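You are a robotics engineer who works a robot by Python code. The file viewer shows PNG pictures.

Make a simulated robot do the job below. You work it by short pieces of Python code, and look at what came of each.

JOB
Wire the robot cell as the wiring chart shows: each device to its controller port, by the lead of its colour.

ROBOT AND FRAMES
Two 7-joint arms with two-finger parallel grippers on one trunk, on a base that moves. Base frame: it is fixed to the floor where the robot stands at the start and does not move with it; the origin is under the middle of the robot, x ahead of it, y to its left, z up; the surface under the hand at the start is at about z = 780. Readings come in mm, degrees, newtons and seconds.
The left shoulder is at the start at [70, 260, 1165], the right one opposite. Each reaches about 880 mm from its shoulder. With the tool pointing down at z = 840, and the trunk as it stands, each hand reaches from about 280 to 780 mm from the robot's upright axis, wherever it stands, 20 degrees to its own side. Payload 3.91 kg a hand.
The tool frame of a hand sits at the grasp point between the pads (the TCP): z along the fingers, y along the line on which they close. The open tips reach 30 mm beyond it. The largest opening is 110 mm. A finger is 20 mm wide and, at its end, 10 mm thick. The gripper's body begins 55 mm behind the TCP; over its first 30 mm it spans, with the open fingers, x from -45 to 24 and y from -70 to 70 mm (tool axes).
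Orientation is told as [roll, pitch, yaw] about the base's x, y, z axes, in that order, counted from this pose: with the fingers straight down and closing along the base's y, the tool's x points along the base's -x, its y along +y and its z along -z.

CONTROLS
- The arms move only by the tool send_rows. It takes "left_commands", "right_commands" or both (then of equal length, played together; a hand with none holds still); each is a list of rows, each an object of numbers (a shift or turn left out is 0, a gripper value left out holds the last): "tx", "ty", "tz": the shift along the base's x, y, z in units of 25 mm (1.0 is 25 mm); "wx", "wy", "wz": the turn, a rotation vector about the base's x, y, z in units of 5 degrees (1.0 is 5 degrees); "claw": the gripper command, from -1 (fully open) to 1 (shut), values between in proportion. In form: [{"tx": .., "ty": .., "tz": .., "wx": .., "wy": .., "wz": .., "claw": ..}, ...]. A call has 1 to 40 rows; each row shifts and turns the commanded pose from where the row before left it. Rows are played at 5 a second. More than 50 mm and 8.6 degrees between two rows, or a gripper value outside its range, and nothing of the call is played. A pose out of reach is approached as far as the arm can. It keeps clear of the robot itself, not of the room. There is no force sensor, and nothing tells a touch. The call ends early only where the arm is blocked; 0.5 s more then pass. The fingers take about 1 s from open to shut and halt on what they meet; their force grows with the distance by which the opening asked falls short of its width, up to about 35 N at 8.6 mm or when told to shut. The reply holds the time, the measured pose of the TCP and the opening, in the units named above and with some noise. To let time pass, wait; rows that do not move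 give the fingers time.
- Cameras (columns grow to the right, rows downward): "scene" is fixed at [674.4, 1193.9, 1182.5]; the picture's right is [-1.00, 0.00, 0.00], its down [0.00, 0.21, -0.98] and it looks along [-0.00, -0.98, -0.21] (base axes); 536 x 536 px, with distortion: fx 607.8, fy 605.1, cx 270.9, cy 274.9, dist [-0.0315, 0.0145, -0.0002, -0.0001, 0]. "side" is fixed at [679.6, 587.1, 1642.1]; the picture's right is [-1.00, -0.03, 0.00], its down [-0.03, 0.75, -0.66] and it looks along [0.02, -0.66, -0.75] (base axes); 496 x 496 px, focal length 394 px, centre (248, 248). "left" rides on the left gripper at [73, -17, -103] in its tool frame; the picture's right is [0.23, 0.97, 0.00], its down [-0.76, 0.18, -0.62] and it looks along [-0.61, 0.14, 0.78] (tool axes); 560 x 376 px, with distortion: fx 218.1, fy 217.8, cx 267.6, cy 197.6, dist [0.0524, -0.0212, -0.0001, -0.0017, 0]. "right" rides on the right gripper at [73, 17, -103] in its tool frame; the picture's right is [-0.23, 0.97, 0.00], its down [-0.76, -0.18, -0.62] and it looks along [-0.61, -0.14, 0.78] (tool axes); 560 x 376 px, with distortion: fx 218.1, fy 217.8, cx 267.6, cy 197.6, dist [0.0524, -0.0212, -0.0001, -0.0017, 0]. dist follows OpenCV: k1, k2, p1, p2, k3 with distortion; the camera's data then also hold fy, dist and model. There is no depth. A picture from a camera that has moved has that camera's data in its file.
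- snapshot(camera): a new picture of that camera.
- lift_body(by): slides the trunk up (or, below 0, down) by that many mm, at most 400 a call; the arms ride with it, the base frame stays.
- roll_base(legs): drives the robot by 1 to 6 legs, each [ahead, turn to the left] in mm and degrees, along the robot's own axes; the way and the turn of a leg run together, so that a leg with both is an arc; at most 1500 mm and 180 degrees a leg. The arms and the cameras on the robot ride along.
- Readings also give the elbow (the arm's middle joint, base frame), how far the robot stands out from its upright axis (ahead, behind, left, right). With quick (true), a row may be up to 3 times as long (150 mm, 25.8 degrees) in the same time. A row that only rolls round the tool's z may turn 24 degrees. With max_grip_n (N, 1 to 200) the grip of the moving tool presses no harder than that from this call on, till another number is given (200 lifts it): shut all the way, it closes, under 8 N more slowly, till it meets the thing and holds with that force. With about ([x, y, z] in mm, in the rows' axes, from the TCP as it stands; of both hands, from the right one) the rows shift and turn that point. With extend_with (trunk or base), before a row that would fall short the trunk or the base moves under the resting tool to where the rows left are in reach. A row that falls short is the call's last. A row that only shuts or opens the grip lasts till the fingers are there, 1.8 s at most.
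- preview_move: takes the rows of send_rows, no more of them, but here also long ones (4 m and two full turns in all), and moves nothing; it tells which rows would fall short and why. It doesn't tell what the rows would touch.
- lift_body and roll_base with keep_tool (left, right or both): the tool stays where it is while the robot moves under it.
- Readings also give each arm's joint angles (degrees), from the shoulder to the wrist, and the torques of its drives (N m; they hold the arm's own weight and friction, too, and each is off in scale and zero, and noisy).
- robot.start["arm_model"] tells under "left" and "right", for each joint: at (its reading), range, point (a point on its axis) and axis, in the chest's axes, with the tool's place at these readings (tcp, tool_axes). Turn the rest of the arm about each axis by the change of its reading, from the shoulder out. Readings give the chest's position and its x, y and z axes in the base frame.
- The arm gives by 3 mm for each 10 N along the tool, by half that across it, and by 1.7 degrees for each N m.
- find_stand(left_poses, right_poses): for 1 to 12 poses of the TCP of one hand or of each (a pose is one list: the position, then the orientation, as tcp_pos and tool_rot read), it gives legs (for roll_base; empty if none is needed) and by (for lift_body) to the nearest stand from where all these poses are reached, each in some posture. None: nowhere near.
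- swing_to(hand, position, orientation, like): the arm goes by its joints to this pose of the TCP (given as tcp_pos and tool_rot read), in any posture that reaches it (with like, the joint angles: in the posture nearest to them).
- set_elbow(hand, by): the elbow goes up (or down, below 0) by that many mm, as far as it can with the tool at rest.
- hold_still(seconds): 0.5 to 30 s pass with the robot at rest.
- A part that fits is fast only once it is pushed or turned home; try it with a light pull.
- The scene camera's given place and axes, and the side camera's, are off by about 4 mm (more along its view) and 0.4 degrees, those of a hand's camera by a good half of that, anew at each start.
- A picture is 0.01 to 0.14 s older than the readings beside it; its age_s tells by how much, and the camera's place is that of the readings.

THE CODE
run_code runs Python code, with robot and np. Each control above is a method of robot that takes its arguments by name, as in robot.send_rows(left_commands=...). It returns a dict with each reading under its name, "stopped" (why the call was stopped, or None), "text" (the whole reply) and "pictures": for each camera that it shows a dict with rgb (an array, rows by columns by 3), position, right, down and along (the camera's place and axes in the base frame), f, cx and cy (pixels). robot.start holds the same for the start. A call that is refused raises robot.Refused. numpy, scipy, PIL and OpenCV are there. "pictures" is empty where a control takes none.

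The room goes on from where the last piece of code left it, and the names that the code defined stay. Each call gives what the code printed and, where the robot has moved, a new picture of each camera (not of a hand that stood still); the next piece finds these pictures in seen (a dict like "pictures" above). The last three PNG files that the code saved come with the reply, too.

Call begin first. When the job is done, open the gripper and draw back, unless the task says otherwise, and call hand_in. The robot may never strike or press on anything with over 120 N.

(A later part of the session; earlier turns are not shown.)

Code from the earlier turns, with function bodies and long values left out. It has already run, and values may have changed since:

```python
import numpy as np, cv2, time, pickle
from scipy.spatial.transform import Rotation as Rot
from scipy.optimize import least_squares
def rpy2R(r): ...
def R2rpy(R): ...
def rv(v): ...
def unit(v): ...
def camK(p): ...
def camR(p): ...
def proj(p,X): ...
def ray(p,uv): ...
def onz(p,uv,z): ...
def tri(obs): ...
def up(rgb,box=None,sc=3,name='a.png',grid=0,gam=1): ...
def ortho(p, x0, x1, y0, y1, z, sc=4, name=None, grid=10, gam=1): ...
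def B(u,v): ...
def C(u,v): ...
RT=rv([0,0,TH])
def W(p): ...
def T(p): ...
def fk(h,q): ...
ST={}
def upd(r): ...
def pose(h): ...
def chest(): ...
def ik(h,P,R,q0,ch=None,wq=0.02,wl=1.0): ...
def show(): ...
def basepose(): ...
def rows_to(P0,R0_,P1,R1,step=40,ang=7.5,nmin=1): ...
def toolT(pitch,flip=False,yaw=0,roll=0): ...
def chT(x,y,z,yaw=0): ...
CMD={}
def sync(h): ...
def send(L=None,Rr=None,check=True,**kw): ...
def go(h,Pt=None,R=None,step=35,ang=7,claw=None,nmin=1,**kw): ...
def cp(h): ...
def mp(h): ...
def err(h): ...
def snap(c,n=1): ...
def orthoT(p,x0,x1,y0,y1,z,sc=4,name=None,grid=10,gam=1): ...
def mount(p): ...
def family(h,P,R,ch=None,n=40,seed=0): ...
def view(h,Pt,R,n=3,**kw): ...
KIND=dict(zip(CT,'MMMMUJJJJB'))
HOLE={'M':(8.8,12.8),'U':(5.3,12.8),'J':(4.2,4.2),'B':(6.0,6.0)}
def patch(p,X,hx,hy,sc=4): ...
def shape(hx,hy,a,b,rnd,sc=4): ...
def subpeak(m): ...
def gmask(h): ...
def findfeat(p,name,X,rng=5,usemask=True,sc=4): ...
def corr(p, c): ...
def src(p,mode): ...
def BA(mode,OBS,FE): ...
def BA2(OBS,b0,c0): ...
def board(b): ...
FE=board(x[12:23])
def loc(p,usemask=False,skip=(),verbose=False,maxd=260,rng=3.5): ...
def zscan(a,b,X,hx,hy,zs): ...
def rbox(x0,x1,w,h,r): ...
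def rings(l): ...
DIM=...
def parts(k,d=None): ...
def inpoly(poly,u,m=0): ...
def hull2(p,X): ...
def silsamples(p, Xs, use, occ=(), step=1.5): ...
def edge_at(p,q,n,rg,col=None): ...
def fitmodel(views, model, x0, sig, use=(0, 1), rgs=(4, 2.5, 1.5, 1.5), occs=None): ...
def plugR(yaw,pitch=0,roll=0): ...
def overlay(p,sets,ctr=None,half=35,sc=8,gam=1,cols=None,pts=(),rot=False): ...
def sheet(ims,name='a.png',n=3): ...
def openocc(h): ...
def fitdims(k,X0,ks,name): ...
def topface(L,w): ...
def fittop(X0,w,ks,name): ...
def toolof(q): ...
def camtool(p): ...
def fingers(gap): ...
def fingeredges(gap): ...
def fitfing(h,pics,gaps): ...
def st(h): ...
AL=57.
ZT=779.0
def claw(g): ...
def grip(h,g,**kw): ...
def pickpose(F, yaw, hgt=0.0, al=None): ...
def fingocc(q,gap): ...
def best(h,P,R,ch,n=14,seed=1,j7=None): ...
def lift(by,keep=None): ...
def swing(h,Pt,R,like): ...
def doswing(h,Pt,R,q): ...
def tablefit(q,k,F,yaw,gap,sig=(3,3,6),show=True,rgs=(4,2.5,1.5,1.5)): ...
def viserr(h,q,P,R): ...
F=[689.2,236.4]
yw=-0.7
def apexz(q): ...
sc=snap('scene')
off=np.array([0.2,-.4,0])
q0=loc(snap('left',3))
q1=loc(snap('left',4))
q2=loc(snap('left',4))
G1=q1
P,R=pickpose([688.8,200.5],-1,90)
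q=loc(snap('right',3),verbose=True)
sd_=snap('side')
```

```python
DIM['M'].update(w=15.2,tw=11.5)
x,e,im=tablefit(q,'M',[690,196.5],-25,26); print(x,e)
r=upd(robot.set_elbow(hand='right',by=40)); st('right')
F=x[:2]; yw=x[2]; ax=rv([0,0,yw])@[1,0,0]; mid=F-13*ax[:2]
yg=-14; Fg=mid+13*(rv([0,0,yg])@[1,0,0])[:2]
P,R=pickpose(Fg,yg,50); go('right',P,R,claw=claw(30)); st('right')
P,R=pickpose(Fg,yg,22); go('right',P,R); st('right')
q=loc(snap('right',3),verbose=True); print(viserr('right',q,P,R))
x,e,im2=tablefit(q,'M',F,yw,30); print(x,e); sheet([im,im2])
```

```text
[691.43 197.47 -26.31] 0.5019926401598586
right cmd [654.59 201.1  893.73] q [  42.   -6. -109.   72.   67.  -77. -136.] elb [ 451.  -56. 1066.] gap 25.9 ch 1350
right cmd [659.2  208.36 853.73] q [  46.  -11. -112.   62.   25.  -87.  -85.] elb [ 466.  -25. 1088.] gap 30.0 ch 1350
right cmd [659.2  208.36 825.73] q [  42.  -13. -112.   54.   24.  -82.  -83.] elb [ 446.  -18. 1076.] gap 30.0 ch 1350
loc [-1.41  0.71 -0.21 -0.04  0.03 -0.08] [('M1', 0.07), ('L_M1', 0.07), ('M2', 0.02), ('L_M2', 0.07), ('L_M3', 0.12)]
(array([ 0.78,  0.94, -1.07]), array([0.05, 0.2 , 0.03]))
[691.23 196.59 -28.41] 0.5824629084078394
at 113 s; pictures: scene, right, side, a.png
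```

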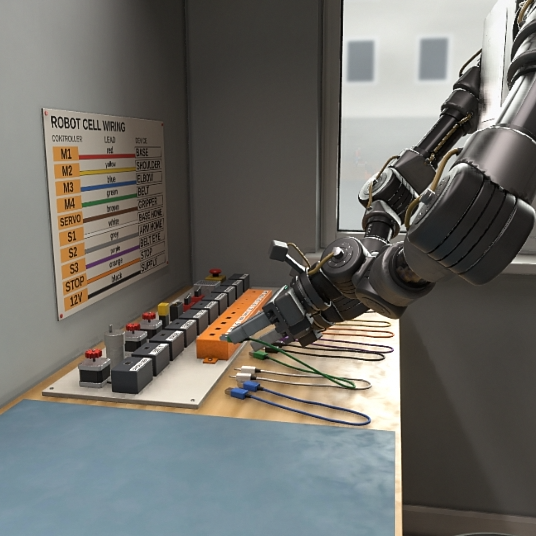

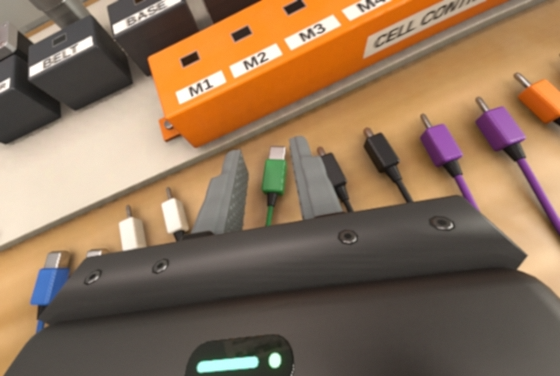

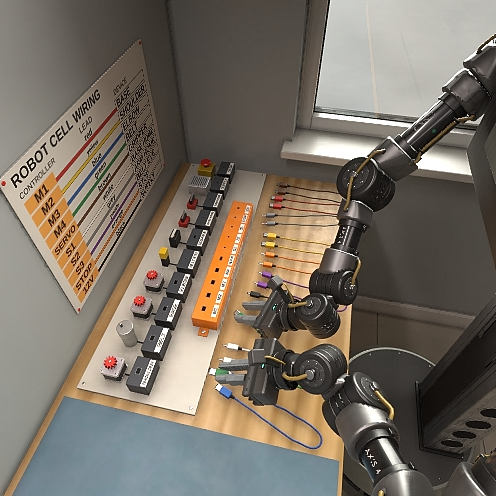

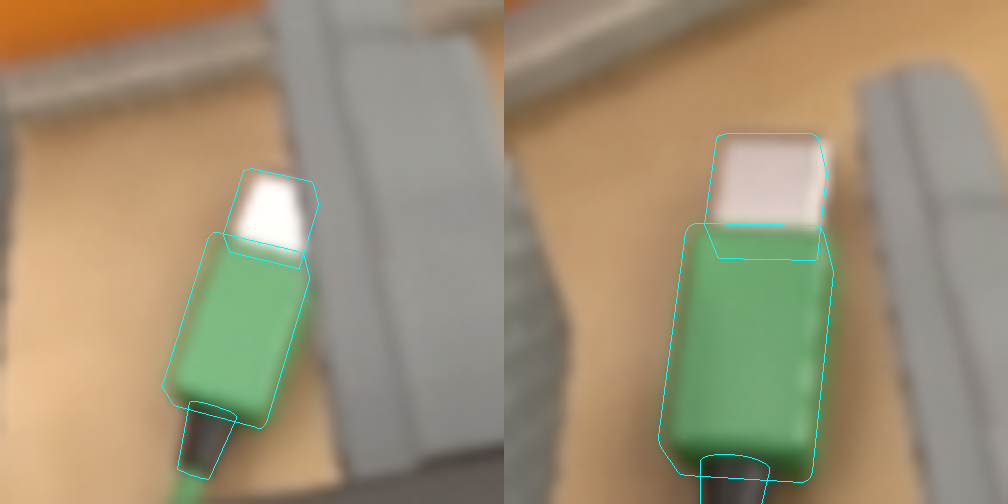

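```python
lib12 = r'''
def tau(h): return np.array(ST[h+'_joint torques'],float)
def taum(h,n=2):
    a=[tau(h)]
    for i in range(n-1): upd(robot.hold_still(seconds=0.5)); a.append(tau(h))
    return np.mean(a,0)
TSIG=np.array([1.2,1.0,1.0,.8,.09,.08,.08])
def jac(h,pt):
    c,C=chest(); p,r,pts,ax=fk(h,ST[h+'_joint angles']); X=p+r@np.array(pt,float)
    return T(np.cross(ax,(X-pts)/1000)@C.T)
def fz(h,t,t0,pt=(0,0,25)):
    # upward push on the tool, from the change of the drive torques
    j=-jac(h,pt)[:,2]/TSIG; return float(j@((t-t0)/TSIG)/(j@j))
def touchdown(h,F,yaw,off,lim=1.2):
    P,R=pickpose(F,yaw,9); go(h,P+off,R,step=8)
    P,R=pickpose(F,yaw,4); go(h,P+off,R,step=5); t0=taum(h,2); log=[]
    for hg in np.arange(2.4,-3.1,-.6):
        P,R=pickpose(F,yaw,hg); go(h,P+off,R,check=False); f=fz(h,tau(h),t0); log.append((round(hg,1),round(f,1)))
        if f>lim: break
    print('touch',[(float(a),b) for a,b in log]); return hg,f
'''
open('lib12.py','w').write(lib12); exec(lib12)
F=x[:2]; yw=-27; mid=F-13*(rv([0,0,yw])@[1,0,0])[:2]
yg=-18; Fg=mid+13*(rv([0,0,yg])@[1,0,0])[:2]
off=np.array([.8,.9,0])
P,R=pickpose(Fg,yg,18); go('right',P+off,R)
touchdown('right',Fg,yg,off); st('right')
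q0=loc(snap('right',3)); print(apexz(q0))
sheet([np.array(up(q['rgb'],(225,115,325,235),5,None)) for q in(q0,)])
```

```text
Traceback (most recent call last):
  File "code34", line 28, in <module>
    touchdown('right',Fg,yg,off); st('right')
    ~~~~~~~~~^^^^^^^^^^^^^^^^^^^
RuntimeError: PREVIEW: right hand would fall short: row 1, 2 (row 1: the arm would meet the robot's body; short by 4.0 mm and 0.0 degrees; the last pose is in reach with the trunk moved by -50.0 mm; with extend_with the robot looks for a place from which the rows are in reach)
at 114 s; pictures: scene, right, side
```

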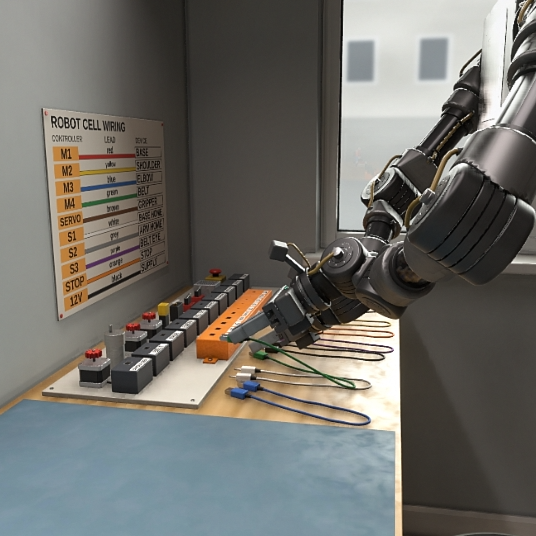

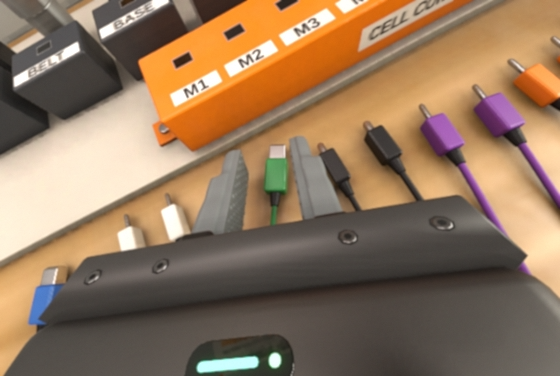

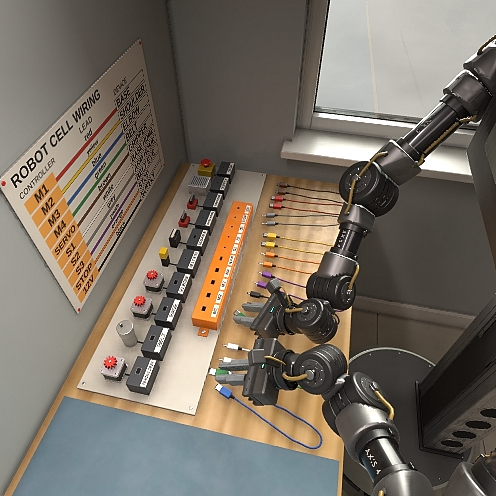

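```python
go('right',cp('right')+[0,0,15]); lift(-60,'both'); st('left'); st('right'); print(err('left'),err('right'))
P,R=pickpose(Fg,yg,18); go('right',P+off,R)
q=loc(snap('right',3)); print(viserr('right',q,P,R))
x,e,im2=tablefit(q,'M',F,yw,30); print(x,e); sheet([im2])
```

```text
left cmd [655. 395. 900.] q [  34.   48.  -86.  118.   44.  -61. -134.] elb [ 361.  652. 1063.] gap 15.0 ch 1291
right cmd [660.27 209.95 836.73] q [  49.  -10. -108.   69.   20.  -96.  -82.] elb [ 483.  -28. 1043.] gap 30.0 ch 1291
(array([ 0.13, -0.76,  1.3 ]), array([-0.11, -0.2 ,  0.03])) (array([-0.2 , -0.66,  0.27]), array([-0.23,  0.18,  0.28]))
(array([ 1.31, -1.01, -2.5 ]), array([ 0.23, -0.1 , -0.22]))
[691.26 196.55 -28.74] 0.47752043697492297
at 117 s; pictures: scene, side, a.png
```

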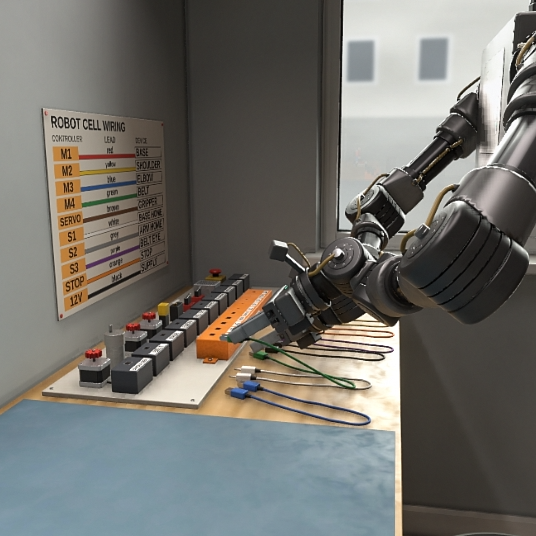

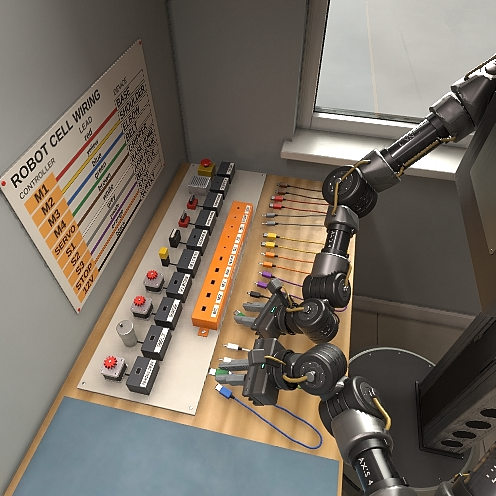

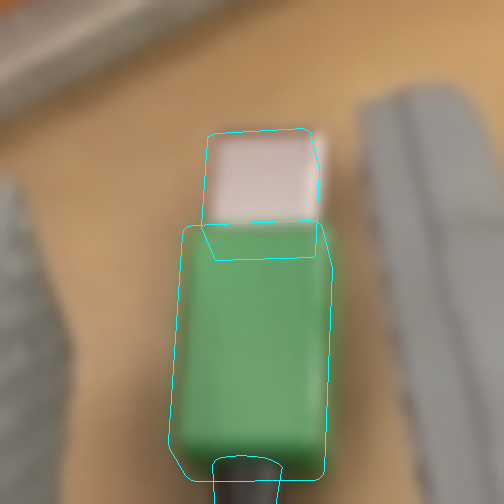

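```python
off=off+[1.3,-1.0,0]
touchdown('right',Fg,yg,off); st('right')
q0=loc(snap('right',3)); print(apexz(q0))
grip('right',0); upd(robot.hold_still(seconds=0.5)); print(ST['right_finger_gap'],ST['right_joint torques'])
q1=loc(snap('right',4)); print(apexz(q1))
go('right',cp('right')+[0,0,30],step=10); upd(robot.hold_still(seconds=0.5))
q2=loc(snap('right',4)); print(ST['right_finger_gap'])
sheet([np.array(up(q['rgb'],(225,115,315,235),5,None)) for q in(q0,q1,q2)])
G2=q1
```

```text
touch [(2.4, 1.1), (1.8, 0.5), (1.2, 0.1), (0.6, 0.9), (-0.0, 4.0)]
right cmd [661.57 208.95 803.73] q [  46.  -12. -109.   62.   19.  -90.  -80.] elb [ 468.  -20. 1031.] gap 29.9 ch 1291
[678.95 203.09 781.99]
14.8 [15.81, -6.28, 4.9, 1.78, 0.65, -0.21, -0.1]
[678.53 202.84 782.15]
14.8
at 123 s; pictures: scene, right, side, a.png
```

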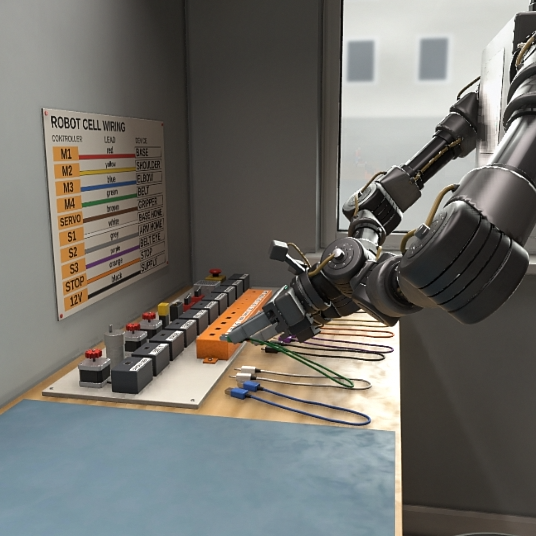

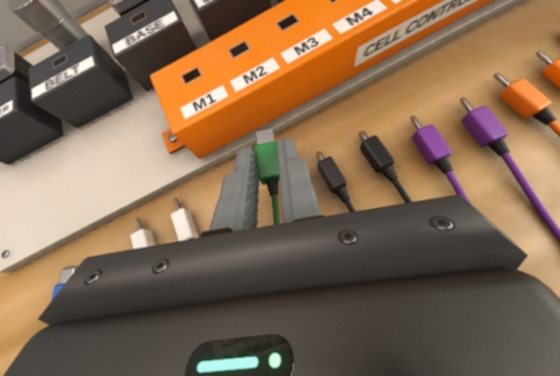

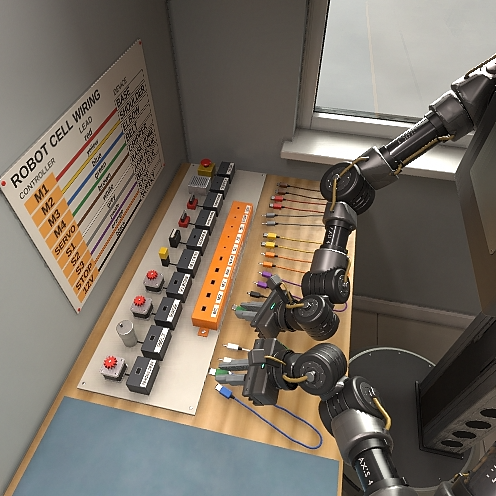

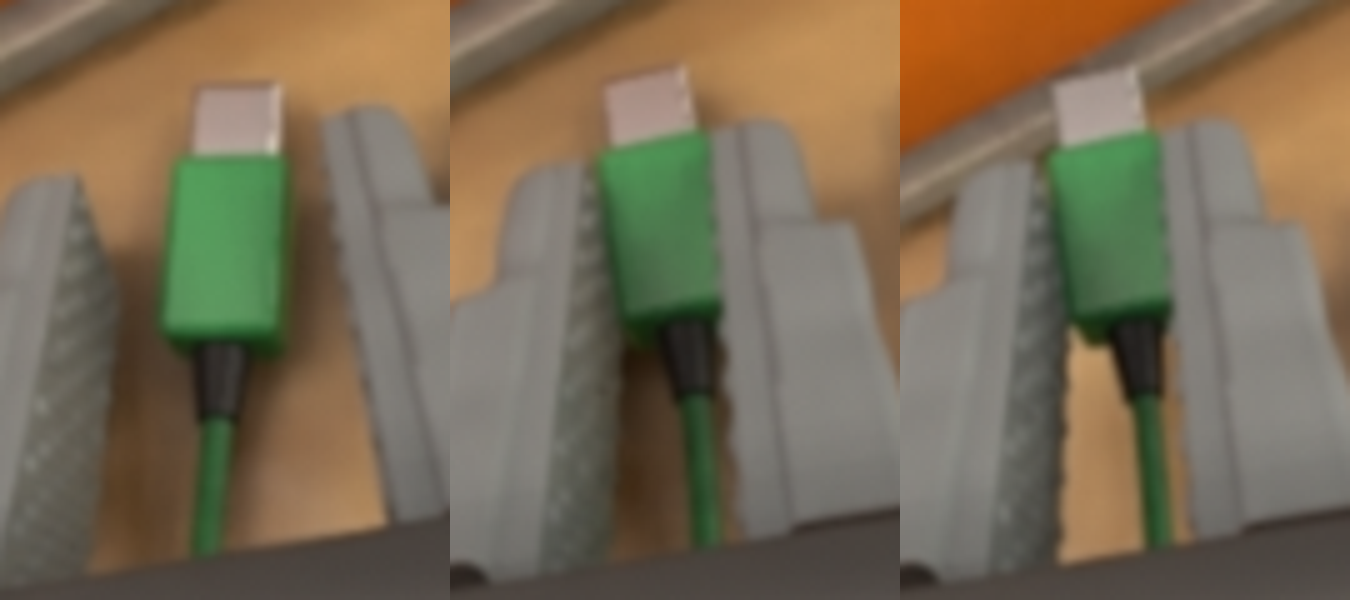

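```python
lib13 = r'''
def seq_rows(h,poses):
    P0,R0_=CMD[h]; rows=[]
    for Pt,R in poses:
        rows+=rows_to(P0,R0_,W(Pt),R,49,8.5); P0,R0_=W(Pt),R
    return rows
def sendall(L,Rr,**kw):
    n=max(len(L or []),len(Rr or []))
    for i in range(0,n,40): r=send(L[i:i+40] if L else None,Rr[i:i+40] if Rr else None,**kw)
    return r
def go2(PL,RL,PR,RR,step=30,ang=7,**kw):
    a=[(W(PL) if PL is not None else CMD['left'][0],RL if RL is not None else CMD['left'][1]),(W(PR) if PR is not None else CMD['right'][0],RR if RR is not None else CMD['right'][1])]
    n=max(len(rows_to(*CMD[h],*b,step,ang)) for h,b in zip(('left','right'),a))
    return sendall(rows_to(*CMD['left'],*a[0],step,ang,n),rows_to(*CMD['right'],*a[1],step,ang,n),**kw)
def rollR(h,t,yaw=0,p0=None,p1=None):
    # t=0: pick pose, t=1: plug pose
    p0=AL if p0 is None else p0; p1=90-AL if p1 is None else p1
    return toolT(p0+(p1-p0)*t,True,yaw)@rv([0,0,(-180 if h=='left' else 180)*t])
def rollpath(h,P1,t0,t1,n=24,**kw):
    P0=cp(h); return seq_rows(h,[(P0+(np.array(P1)-P0)*s,rollR(h,t0+(t1-t0)*s,**kw)) for s in np.arange(1,n+1)/n])
'''
open('lib13.py','w').write(lib13); exec(lib13)
go2([660,380,920],None,[660,190,890],None)
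go2([680,365,940],rollR('left',0),[680,125,940],rollR('right',0)); st('left'); st('right')
sendall(rollpath('left',[710,365,950],0,.5,13),rollpath('right',[710,125,950],0,.5,13)); st('left'); st('right')
```

```text
left cmd [680. 365. 940.] q [  38.   44.  -82.  120.   41.  -70. -135.] elb [ 394.  632. 1061.] gap 15.0 ch 1291
right cmd [680. 125. 940.] q [  60.   13. -104.  105.   13.  -92.  -90.] elb [ 535. -178. 1096.] gap 14.8 ch 1291
left cmd [710. 365. 950.] q [ 12.   7. -10. 116.  -8. -82. -70.] elb [316. 435. 928.] gap 15.0 ch 1289
right cmd [710. 125. 950.] q [ 46.   8. -80.  98.  47. -92. -56.] elb [ 489. -145. 1027.] gap 14.8 ch 1289
at 129 s; pictures: scene, right, left, side
```

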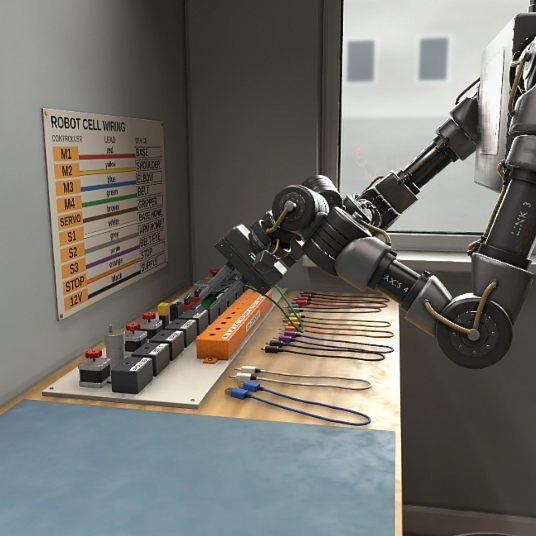

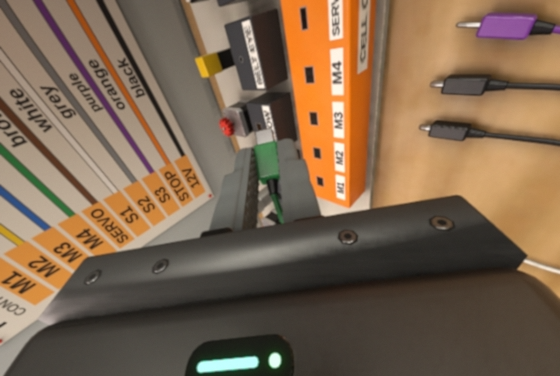

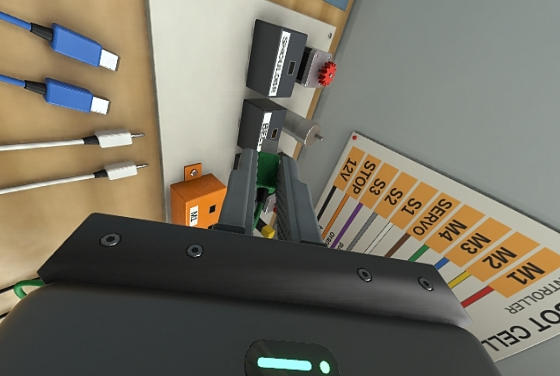

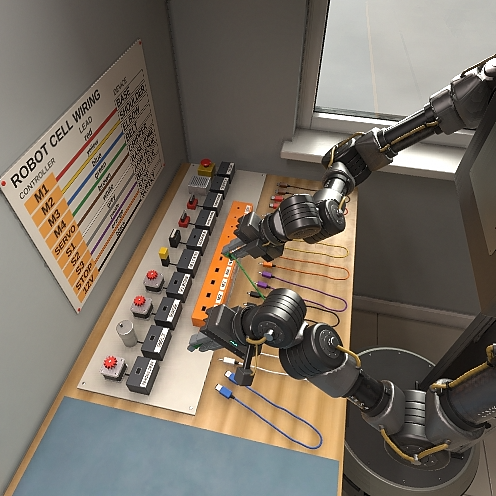

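```python
def pureroll(h,deg,step=15):
    n=int(np.ceil(abs(deg)/step)); w=CMD[h][1][:,2]*deg/n/5
    return [dict(wx=w[0],wy=w[1],wz=w[2]) for i in range(n)]
sendall(pureroll('left',-45),pureroll('right',45)); st('left'); st('right')
for h in('left','right'):
    upd(robot.set_elbow(hand=h,by=60)); st(h)
sendall(pureroll('left',-45),pureroll('right',45)); st('left'); st('right'); print(err('left'),err('right'))
```

```text
left cmd [710. 365. 950.] q [ 13.   8. -15. 116.  13. -83. -42.] elb [322. 437. 931.] gap 15.0 ch 1289
right cmd [710. 125. 950.] q [ 47.   5. -84.  96.  66. -93. -26.] elb [ 494. -131. 1032.] gap 14.8 ch 1289
left cmd [710. 365. 950.] q [ 28.  22. -18. 112. -82. -76.  61.] elb [396. 521. 988.] gap 15.0 ch 1292
right cmd [710. 125. 950.] q [ 48.   3. -87.  93.  80. -93. -37.] elb [ 497. -117. 1039.] gap 14.8 ch 1290
left cmd [710. 365. 950.] q [ 19.  10.  -3. 113. -66. -81.  72.] elb [358. 460. 946.] gap 15.0 ch 1290
right cmd [710. 125. 950.] q [ 48.   4. -86.  94.  75. -93.  11.] elb [ 494. -123. 1036.] gap 14.8 ch 1290
(array([ 1.91, -1.05,  1.7 ]), array([-0.07, -0.  ,  0.13])) (array([ 0.06, -0.03, -0.4 ]), array([ 0.07,  0.2 , -0.03]))
at 134 s; pictures: scene, right, left, side
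```

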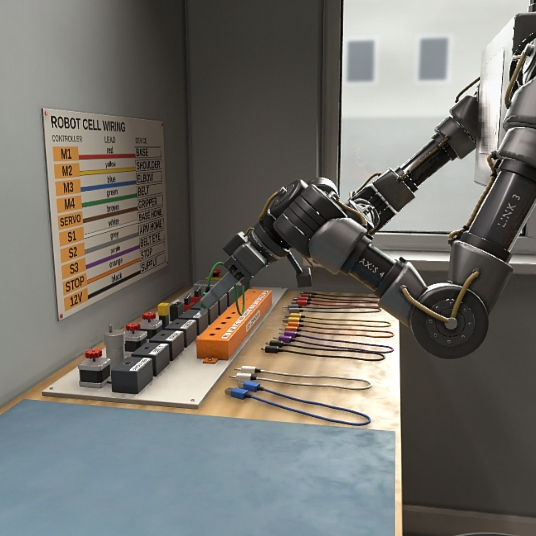

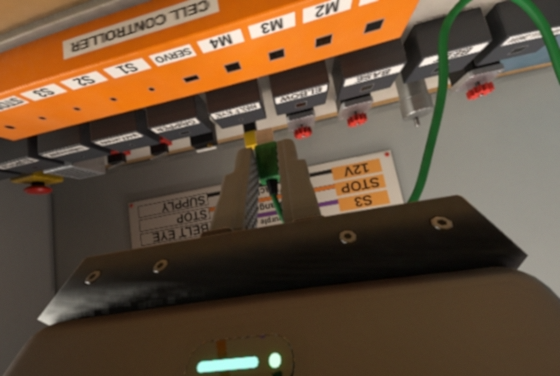

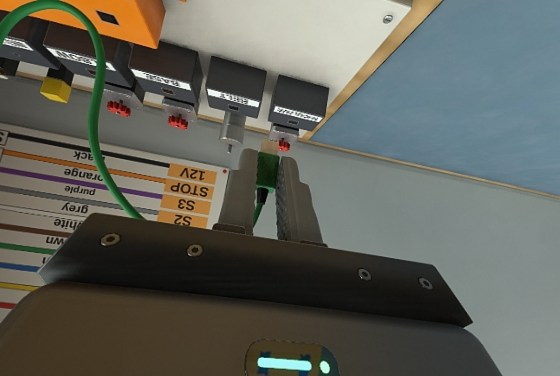

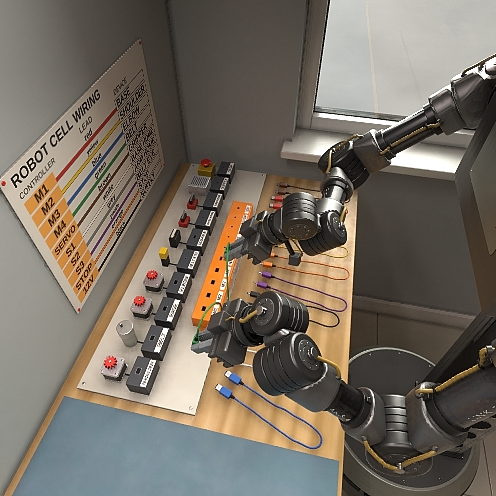

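```python
lib14 = r'''
def inhand(x):
    # x: along, height, sideways (mm), pitch, yaw, roll (deg) -> plug frame in the tool frame
    ca,sa=np.cos(np.radians(AL)),np.sin(np.radians(AL))
    B=np.array([[ca,0,sa],[0,-1,0],[sa,0,-ca]]).T
    return np.array([-10,0,30.])+B@np.array([x[0],x[2],x[1]]),B@rv([0,0,x[4]])@rv([0,x[3],0])@rv([x[5],0,0])
HP={}
def plugworld(P,R,x):
    o,B=inhand(x); return P+R@o,R@B
def downR(yaw=0): return RT@rv([0,0,yaw+0.09])@np.array([[0,0,-1.],[0,-1,0],[-1,0,0]]).T
def inspose(h,tip,yaw=0,k=None,x=None):
    # tool pose (table position, world rotation) that puts the plug's tip end at tip, pointing down
    x=HP[h]['x'] if x is None else x; k=k or HP[h]['k']; o,B=inhand(x); R=downR(yaw)@B.T
    return np.array(tip,float)-T(R@(o+B@[DIM[k]['tl'],0,0])),R
'''
open('lib14.py','w').write(lib14); exec(lib14)
HP['left']=dict(k='M',x=np.array([15.5,3,0,0,0,0.])); HP['right']=dict(k='M',x=np.array([15.5,3,0,0,0,0.]))
PL,RL=inspose('left',[790,330,900]); PR,RR=inspose('right',[790,120,900]); print(R2rpy(RT.T@RL),np.linalg.det(RL),PL)
go2(PL,RL,PR,RR); st('left'); st('right')
PL,RL=inspose('left',[810,295,880],-35); PR,RR=inspose('right',[810,150,880],35)
go2(PL,RL,PR,RR); st('left'); st('right')
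upd(robot.hold_still(seconds=1))
qL=loc(snap('left',5),verbose=True); qR=loc(snap('right',5),verbose=True)
def pl(h,q,x=None):
    o,B=plugworld(*toolof(q),HP[h]['x'] if x is None else x); return [A@B.T+o for A in parts(HP[h]['k'])]
sheet([overlay(v,pl(h,q),half=26,sc=9,gam=.6,rot=True) for h,q in(('left',qL),('right',qR)) for v in(qL,qR)],'a.png',2)
```

```text
[  0.   -33.     0.09] 0.9999999999999999 [768.27 329.97 947.21]
left cmd [768.27 329.97 947.21] q [ 30.  -3.   4.  94. -64. -93.  60.] elb [424. 377. 980.] gap 15.0 ch 1290
right cmd [768.27 119.97 947.21] q [ 39.  -7. -50.  80.  54. -89.  -3.] elb [ 459.  -56. 1011.] gap 14.8 ch 1290
left cmd [792.18 307.43 927.21] q [ 37. -11.  28.  78. -75. -87.  19.] elb [ 458.  335. 1008.] gap 15.0 ch 1290
right cmd [792.22 137.51 927.21] q [ 39.  -8. -16.  72. -50. -74.  36.] elb [ 467.  -67. 1018.] gap 14.8 ch 1290
loc [-0.64  0.12  1.17  0.02  0.04 -0.01] [('M1', 0.04), ('L_M1', 0.22), ('M2', 0.07), ('SHOULDER', 0.02), ('L_SHOULDER', 0.13), ('BELT', 0.08), ('L_BELT', 0.13), ('BASE', 0.15), ('L_BASE', 0.06)]
loc [ 0.87 -0.56  0.81 -0.   -0.08  0.1 ] [('M1', 0.05), ('M2', 0.02), ('ELBOW', 0.09), ('L_ELBOW', 0.05), ('BELTEYE', 0.08), ('L_BELTEYE', 0.04), ('GRIPPER', 0.05)]
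at 140 s; pictures: scene, right, left, side, a.png
```

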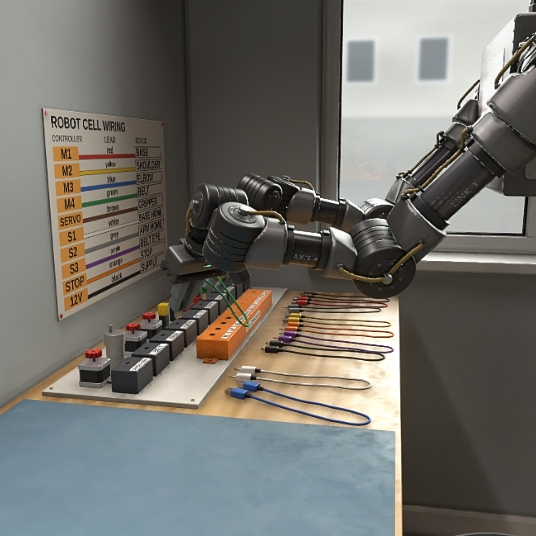

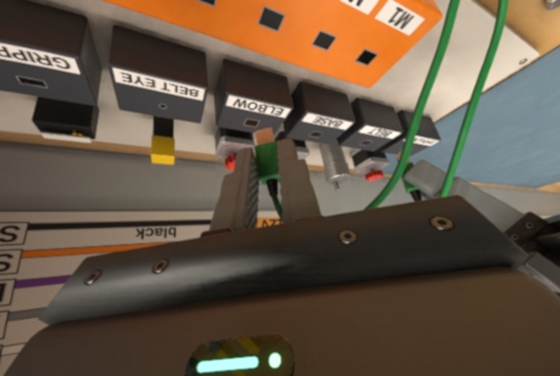

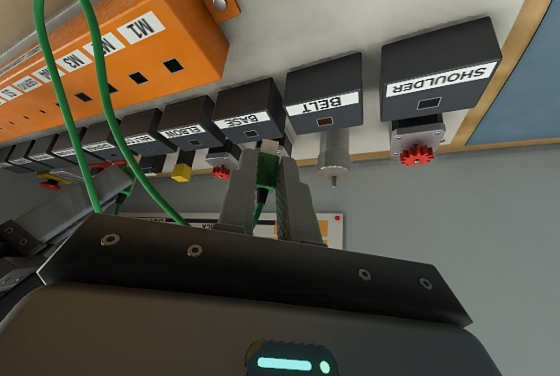

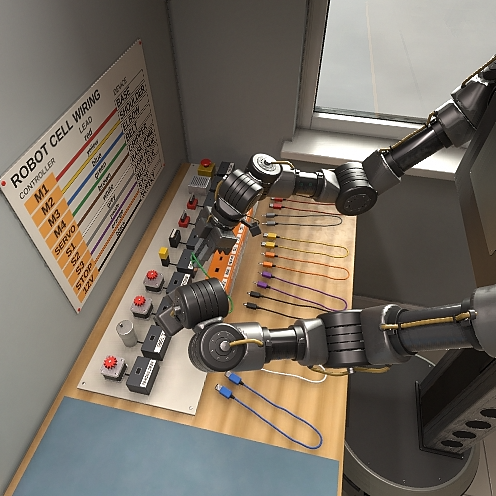

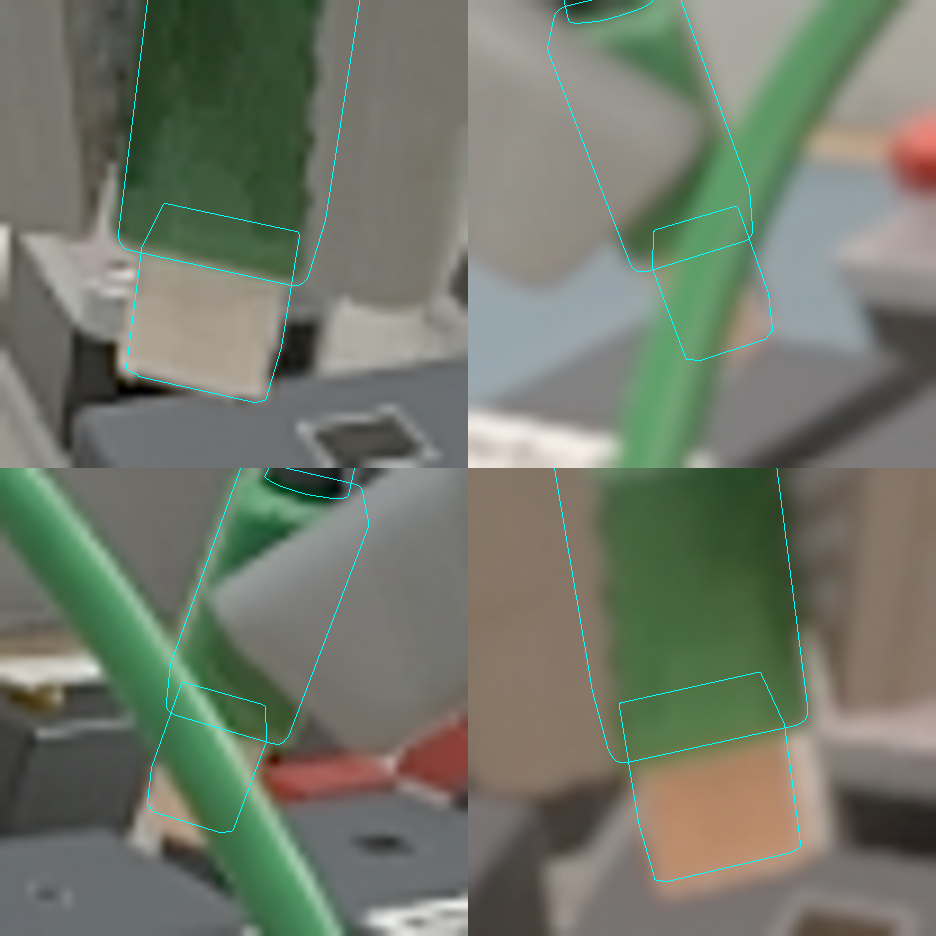

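```python
lib15 = r'''
def tipedges(k):
    d=DIM[k]; E=[]
    if k in'MU':
        w=d['tw']/2; t=d['th']/2; e=d['tl']-d.get('bev',.8)
        E+=[([4,w,t],[e-1,w,t]),([4,-w,t],[e-1,-w,t]),([e,-w+2,t],[e,w-2,t])]
    h=d['h']/2-.4; w=d['w']/2
    E+=[([-.3,-w+2.5,h],[-.3,w-2.5,h])]
    return [(np.array(a,float),np.array(b,float)) for a,b in E]
def ownfit(h,p,x=None,k=None,show=True,free=(0,2)):
    k=k or HP[h]['k']; x=np.array(HP[h]['x'] if x is None else x,float); q=camtool(p); free=list(free)
    for rg in(4,2,1.5):
        o,B=inhand(x); D=[]
        for a,b in tipedges(k):
            X=a+np.linspace(0,1,9)[:,None]*(b-a); u=proj(q,X@B.T+o); t=unit(u[-1]-u[0]); n=np.tile([t[1],-t[0]],(9,1))
            off,g=edge_at(p,u,n,rg); D.append((X,u+off[:,None]*n,n,np.clip((g-4)/15,0,1)))
        X,U,N,w=[np.concatenate([a[i] for a in D]) for i in range(4)]
        def f(v):
            y=x.copy(); y[free]=v; o,B=inhand(y); return w*((proj(q,X@B.T+o)-U)*N).sum(1)
        s=least_squares(f,x[free],loss='soft_l1',f_scale=.4); x[free]=s.x
    o,B=inhand(x)
    im=overlay(q,[A@B.T+o for A in parts(k)],ctr=proj(q,o),half=26,sc=9,gam=.7)
    return x,s.fun.reshape(-1,9).mean(1),im
'''
open('lib15.py','w').write(lib15); exec(lib15)
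ims=[]
for h,p in(('left',G1),('left',qL),('right',G2),('right',qR)):
    x,r,im=ownfit(h,p); print(h,x,r); ims.append(im); HP[h]['x']=x
sheet(ims,'a.png',2)
PL,RL=inspose('left',FE['BELT']+[0,0,45]); PR,RR=inspose('right',FE['M4']+[0,0,60])
go2(PL,RL,PR,RR); st('left'); st('right')
```

```text
left [15.28  3.   -0.56  0.    0.    0.  ] [ 0.29 -0.67 -0.62  0.54]
left [15.43  3.   -0.31  0.    0.    0.  ] [-0.46  0.44  0.24 -0.21]
right [16.28  3.   -0.07  0.    0.    0.  ] [-0.01  0.   -0.64  0.54]
right [16.58  3.    2.    0.    0.    0.  ] [-0.66  2.1   0.55 -0.44]
left cmd [839.05 323.07 920.85] q [ 37.   5. -14.  77. -28. -78.  41.] elb [ 461.  414. 1006.] gap 15.0 ch 1290
right cmd [747.41 105.24 937.  ] q [ 34.  -2. -35.  90. -27. -92.  62.] elb [442. -98. 992.] gap 14.8 ch 1290
at 141 s; pictures: scene, right, left, side, a.png
```

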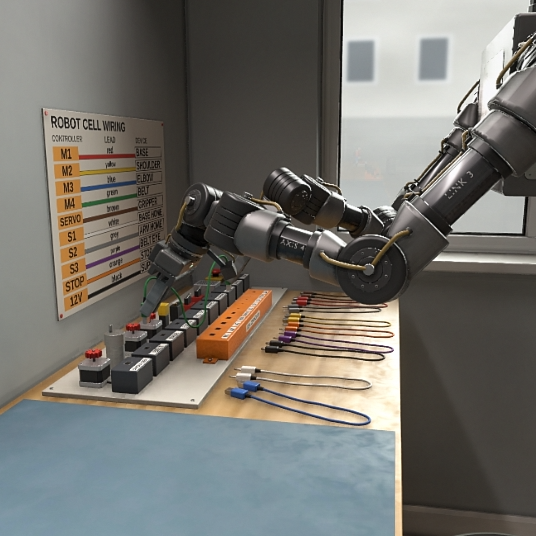

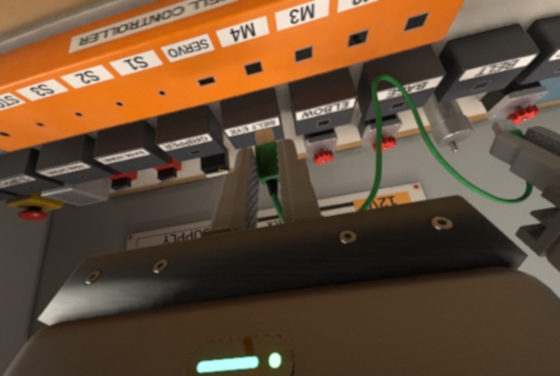

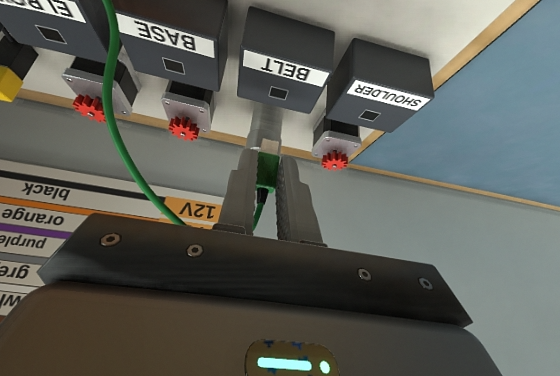

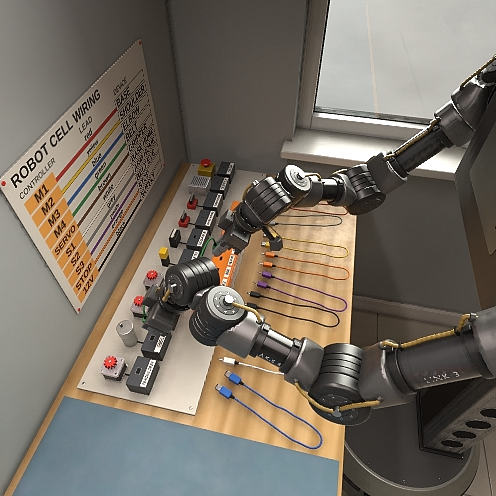

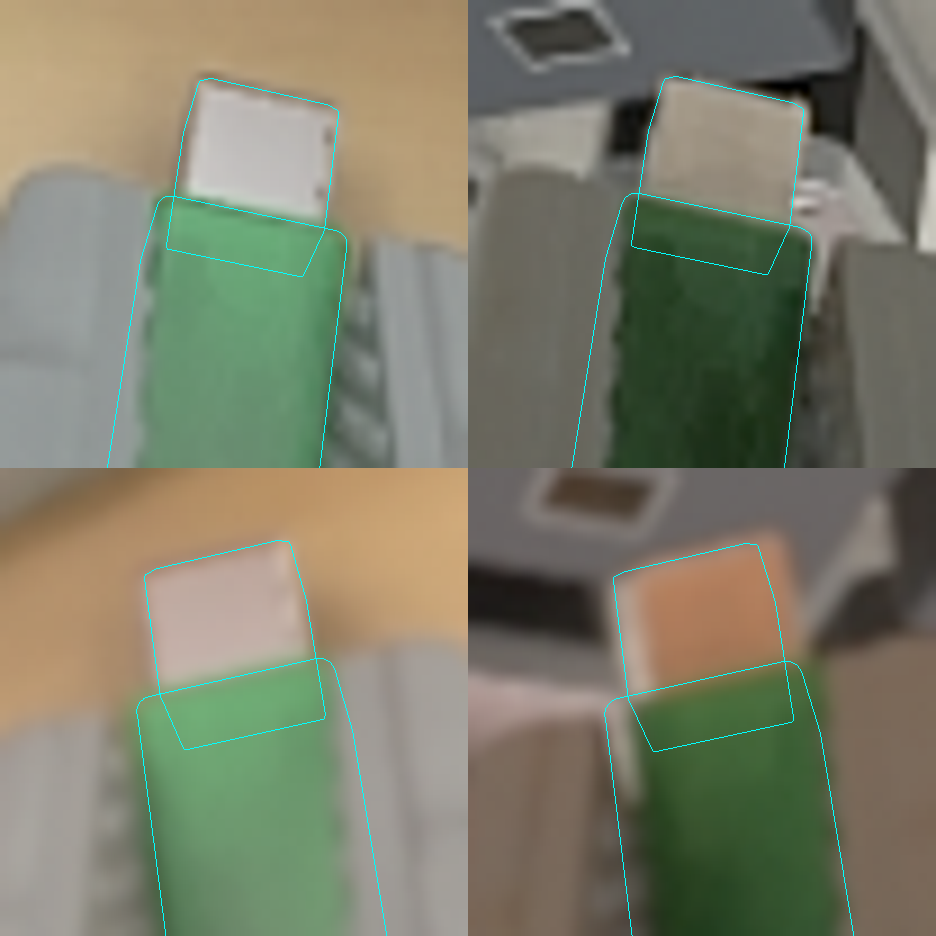

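```python
HP['left']['x']=np.array([15.35,3,-.45,0,0,0]); HP['right']['x']=np.array([16.3,3,-.07,0,0,0])
lib16 = r'''
def tipof(h,q):
    o,B=plugworld(*toolof(q),HP[h]['x']); return T(o+B@[DIM[HP[h]['k']]['tl'],0,0]),B
def meas(h,sock,n=3,verbose=False):
    q=loc(snap(h,n),skip=(sock,),verbose=verbose); t,B=tipof(h,q)
    rot=T(np.degrees(Rot.from_matrix(B@downR(HP[h].get('yaw',0)).T).as_rotvec()))
    return t-FE[sock],rot,q
def servo(h,sock,z,tol=.2,tries=8,bias=(0,0),ztol=1.0,verbose=True):
    for i in range(tries):
        d,rot,q=meas(h,sock); e=np.array([bias[0],bias[1],z])-d
        if verbose: print(' servo',d,rot,q['ng'])
        if q['ng']<3: raise RuntimeError('too few features %s'%q['feat'])
        if np.abs(e[:2]).max()<tol and abs(e[2])<ztol: break
        P,R=CMD[h]; tw=W(FE[sock]+d); dR=rv(W(-rot)) if np.abs(rot).max()>.35 else np.eye(3)
        if abs(e[2])<ztol*.6: e[2]=0
        go(h,T(tw+dR@(P-tw))+e,dR@R,step=8,check=np.linalg.norm(e)>3)
    return d,q
def sockpoly(s):
    a,b=HOLE[KIND[s]]; X=FE[s]
    if KIND[s] in'MU': return W(X+np.array([[i*a/2,j*b/2,0] for i in(-1,1) for j in(-1,1)]))
    t=np.arange(16)*np.pi/8; return W(X+a/2*np.c_[np.cos(t),np.sin(t),0*t])
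'''
open('lib16.py','w').write(lib16); exec(lib16)
PL,RL=inspose('left',FE['BELT']+[0,0,10]); PR,RR=inspose('right',[800,130,880],30)
go2(PL,RL,PR,RR); st('left'); st('right')
d,qL=servo('left','BELT',4)
qR=loc(snap('right',5),verbose=True)
sheet([overlay(v,pl('left',qL)[:2]+[sockpoly('BELT')],ctr=proj(v,W(FE['BELT']+[0,0,10])),half=hf,sc=600//(2*hf),gam=.6,rot=True) for v,hf in((qL,30),(qR,25))],'a.png',2)
```

```text
left cmd [839.05 322.93 885.77] q [ 36.   6. -18.  73. -24. -73.  41.] elb [ 449.  424. 1002.] gap 15.0 ch 1290
right cmd [781.24 119.05 928.01] q [ 34.  -8. -14.  79. -47. -79.  36.] elb [ 447.  -64. 1002.] gap 14.8 ch 1290
 servo [-1.07 -1.67 10.99] [ 0.17  0.22 -0.24] 5
 servo [0.02 1.01 3.66] [ 0.22  0.23 -0.19] 4
 servo [0.45 0.15 4.69] [ 0.21  0.19 -0.2 ] 5
 servo [-0.26 -1.31  3.45] [ 0.22  0.14 -0.19] 4
 servo [-0.17 -0.12  3.06] [ 0.23  0.29 -0.17] 5
loc [ 1.44 -0.28 -0.08  0.    0.01 -0.02] [('M1', 0.03), ('L_M1', 0.08), ('M2', 0.03), ('M3', 0.03), ('M4', 0.0), ('L_ELBOW', 0.18), ('BELTEYE', 0.12), ('L_BELTEYE', 0.1), ('GRIPPER', 0.0), ('L_GRIPPER', 0.18)]
at 145 s; pictures: scene, right, left, side, a.png
```

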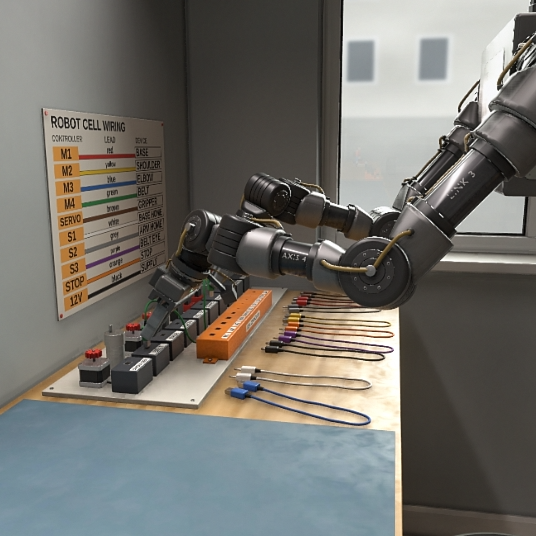

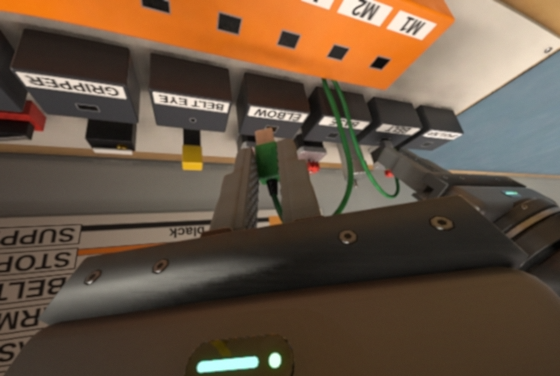

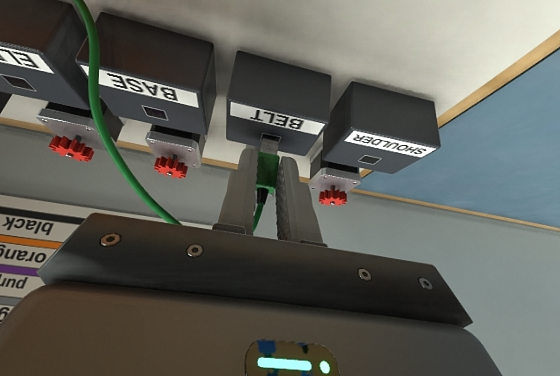

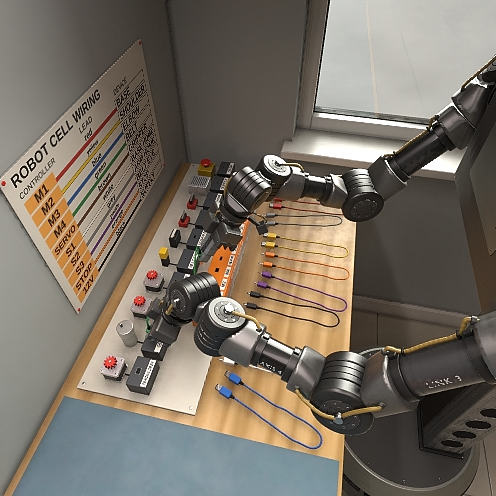

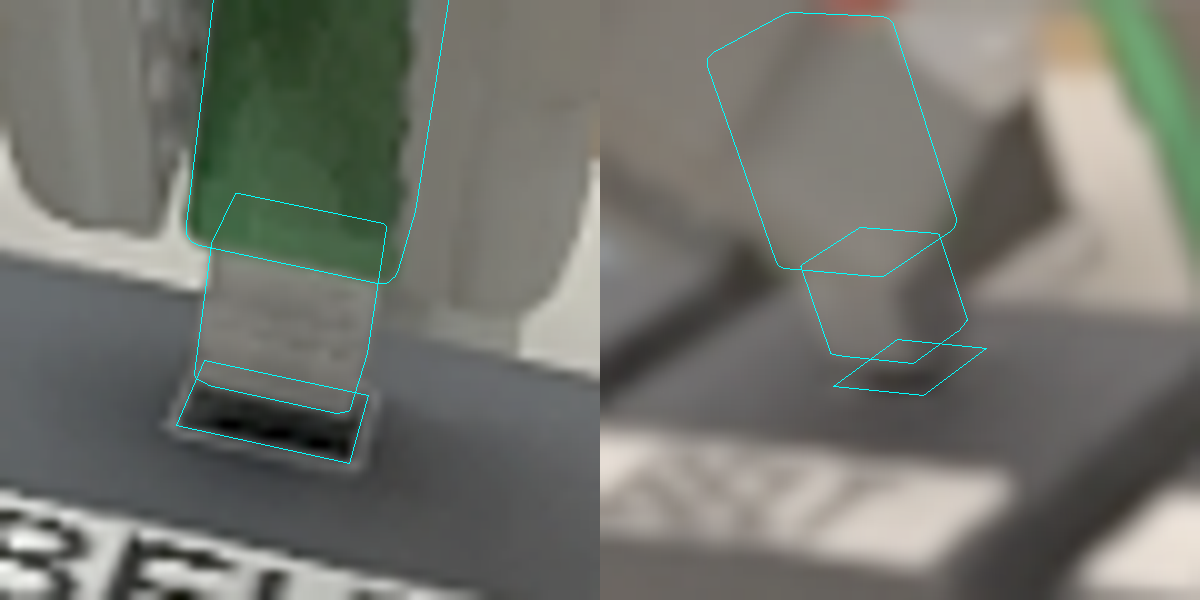

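```python
def descend(h,sock,n,dz=1.,fmax=6,t0=None,zstop=-99):
    if t0 is None: t0=taum(h,3)
    for i in range(n):
        go(h,cp(h)-[0,0,dz],check=False); f=fz(h,tau(h),t0,(5,0,45)); d,rot,q=meas(h,sock,2)
        print(' down',d,rot,'F',round(f,1),q['ng'])
        if f>fmax or d[2]<zstop: break
    return d,q,t0,f
d,qL,t0,f=descend('left','BELT',8)
sheet([overlay(qL,pl('left',qL)[:2]+[sockpoly('BELT')],ctr=proj(qL,W(FE['BELT']+[0,0,8])),half=25,sc=12,gam=.6,rot=True)])
```

```text
down [-0.01 -0.14  2.7 ] [ 0.22  0.3  -0.18] F -0.5 5
 down [ 0.36 -0.01  1.24] [ 0.27  0.23 -0.15] F -0.6 5
 down [0.46 1.15 0.09] [ 0.2   0.19 -0.26] F 0.8 4
 down [ 0.3   0.7  -0.74] [ 0.14  0.03 -0.21] F 3.6 4
 down [ 0.41  0.43 -1.7 ] [ 0.15  0.1  -0.25] F 3.2 4
 down [ 0.4   0.43 -1.7 ] [ 0.16  0.09 -0.23] F 1.4 4
 down [ 0.37  0.24 -2.43] [ 0.17  0.09 -0.2 ] F 3.0 4
 down [ 0.34  0.21 -3.1 ] [ 0.18 -0.03 -0.18] F 2.6 4
at 150 s; pictures: scene, left, side, a.png
```

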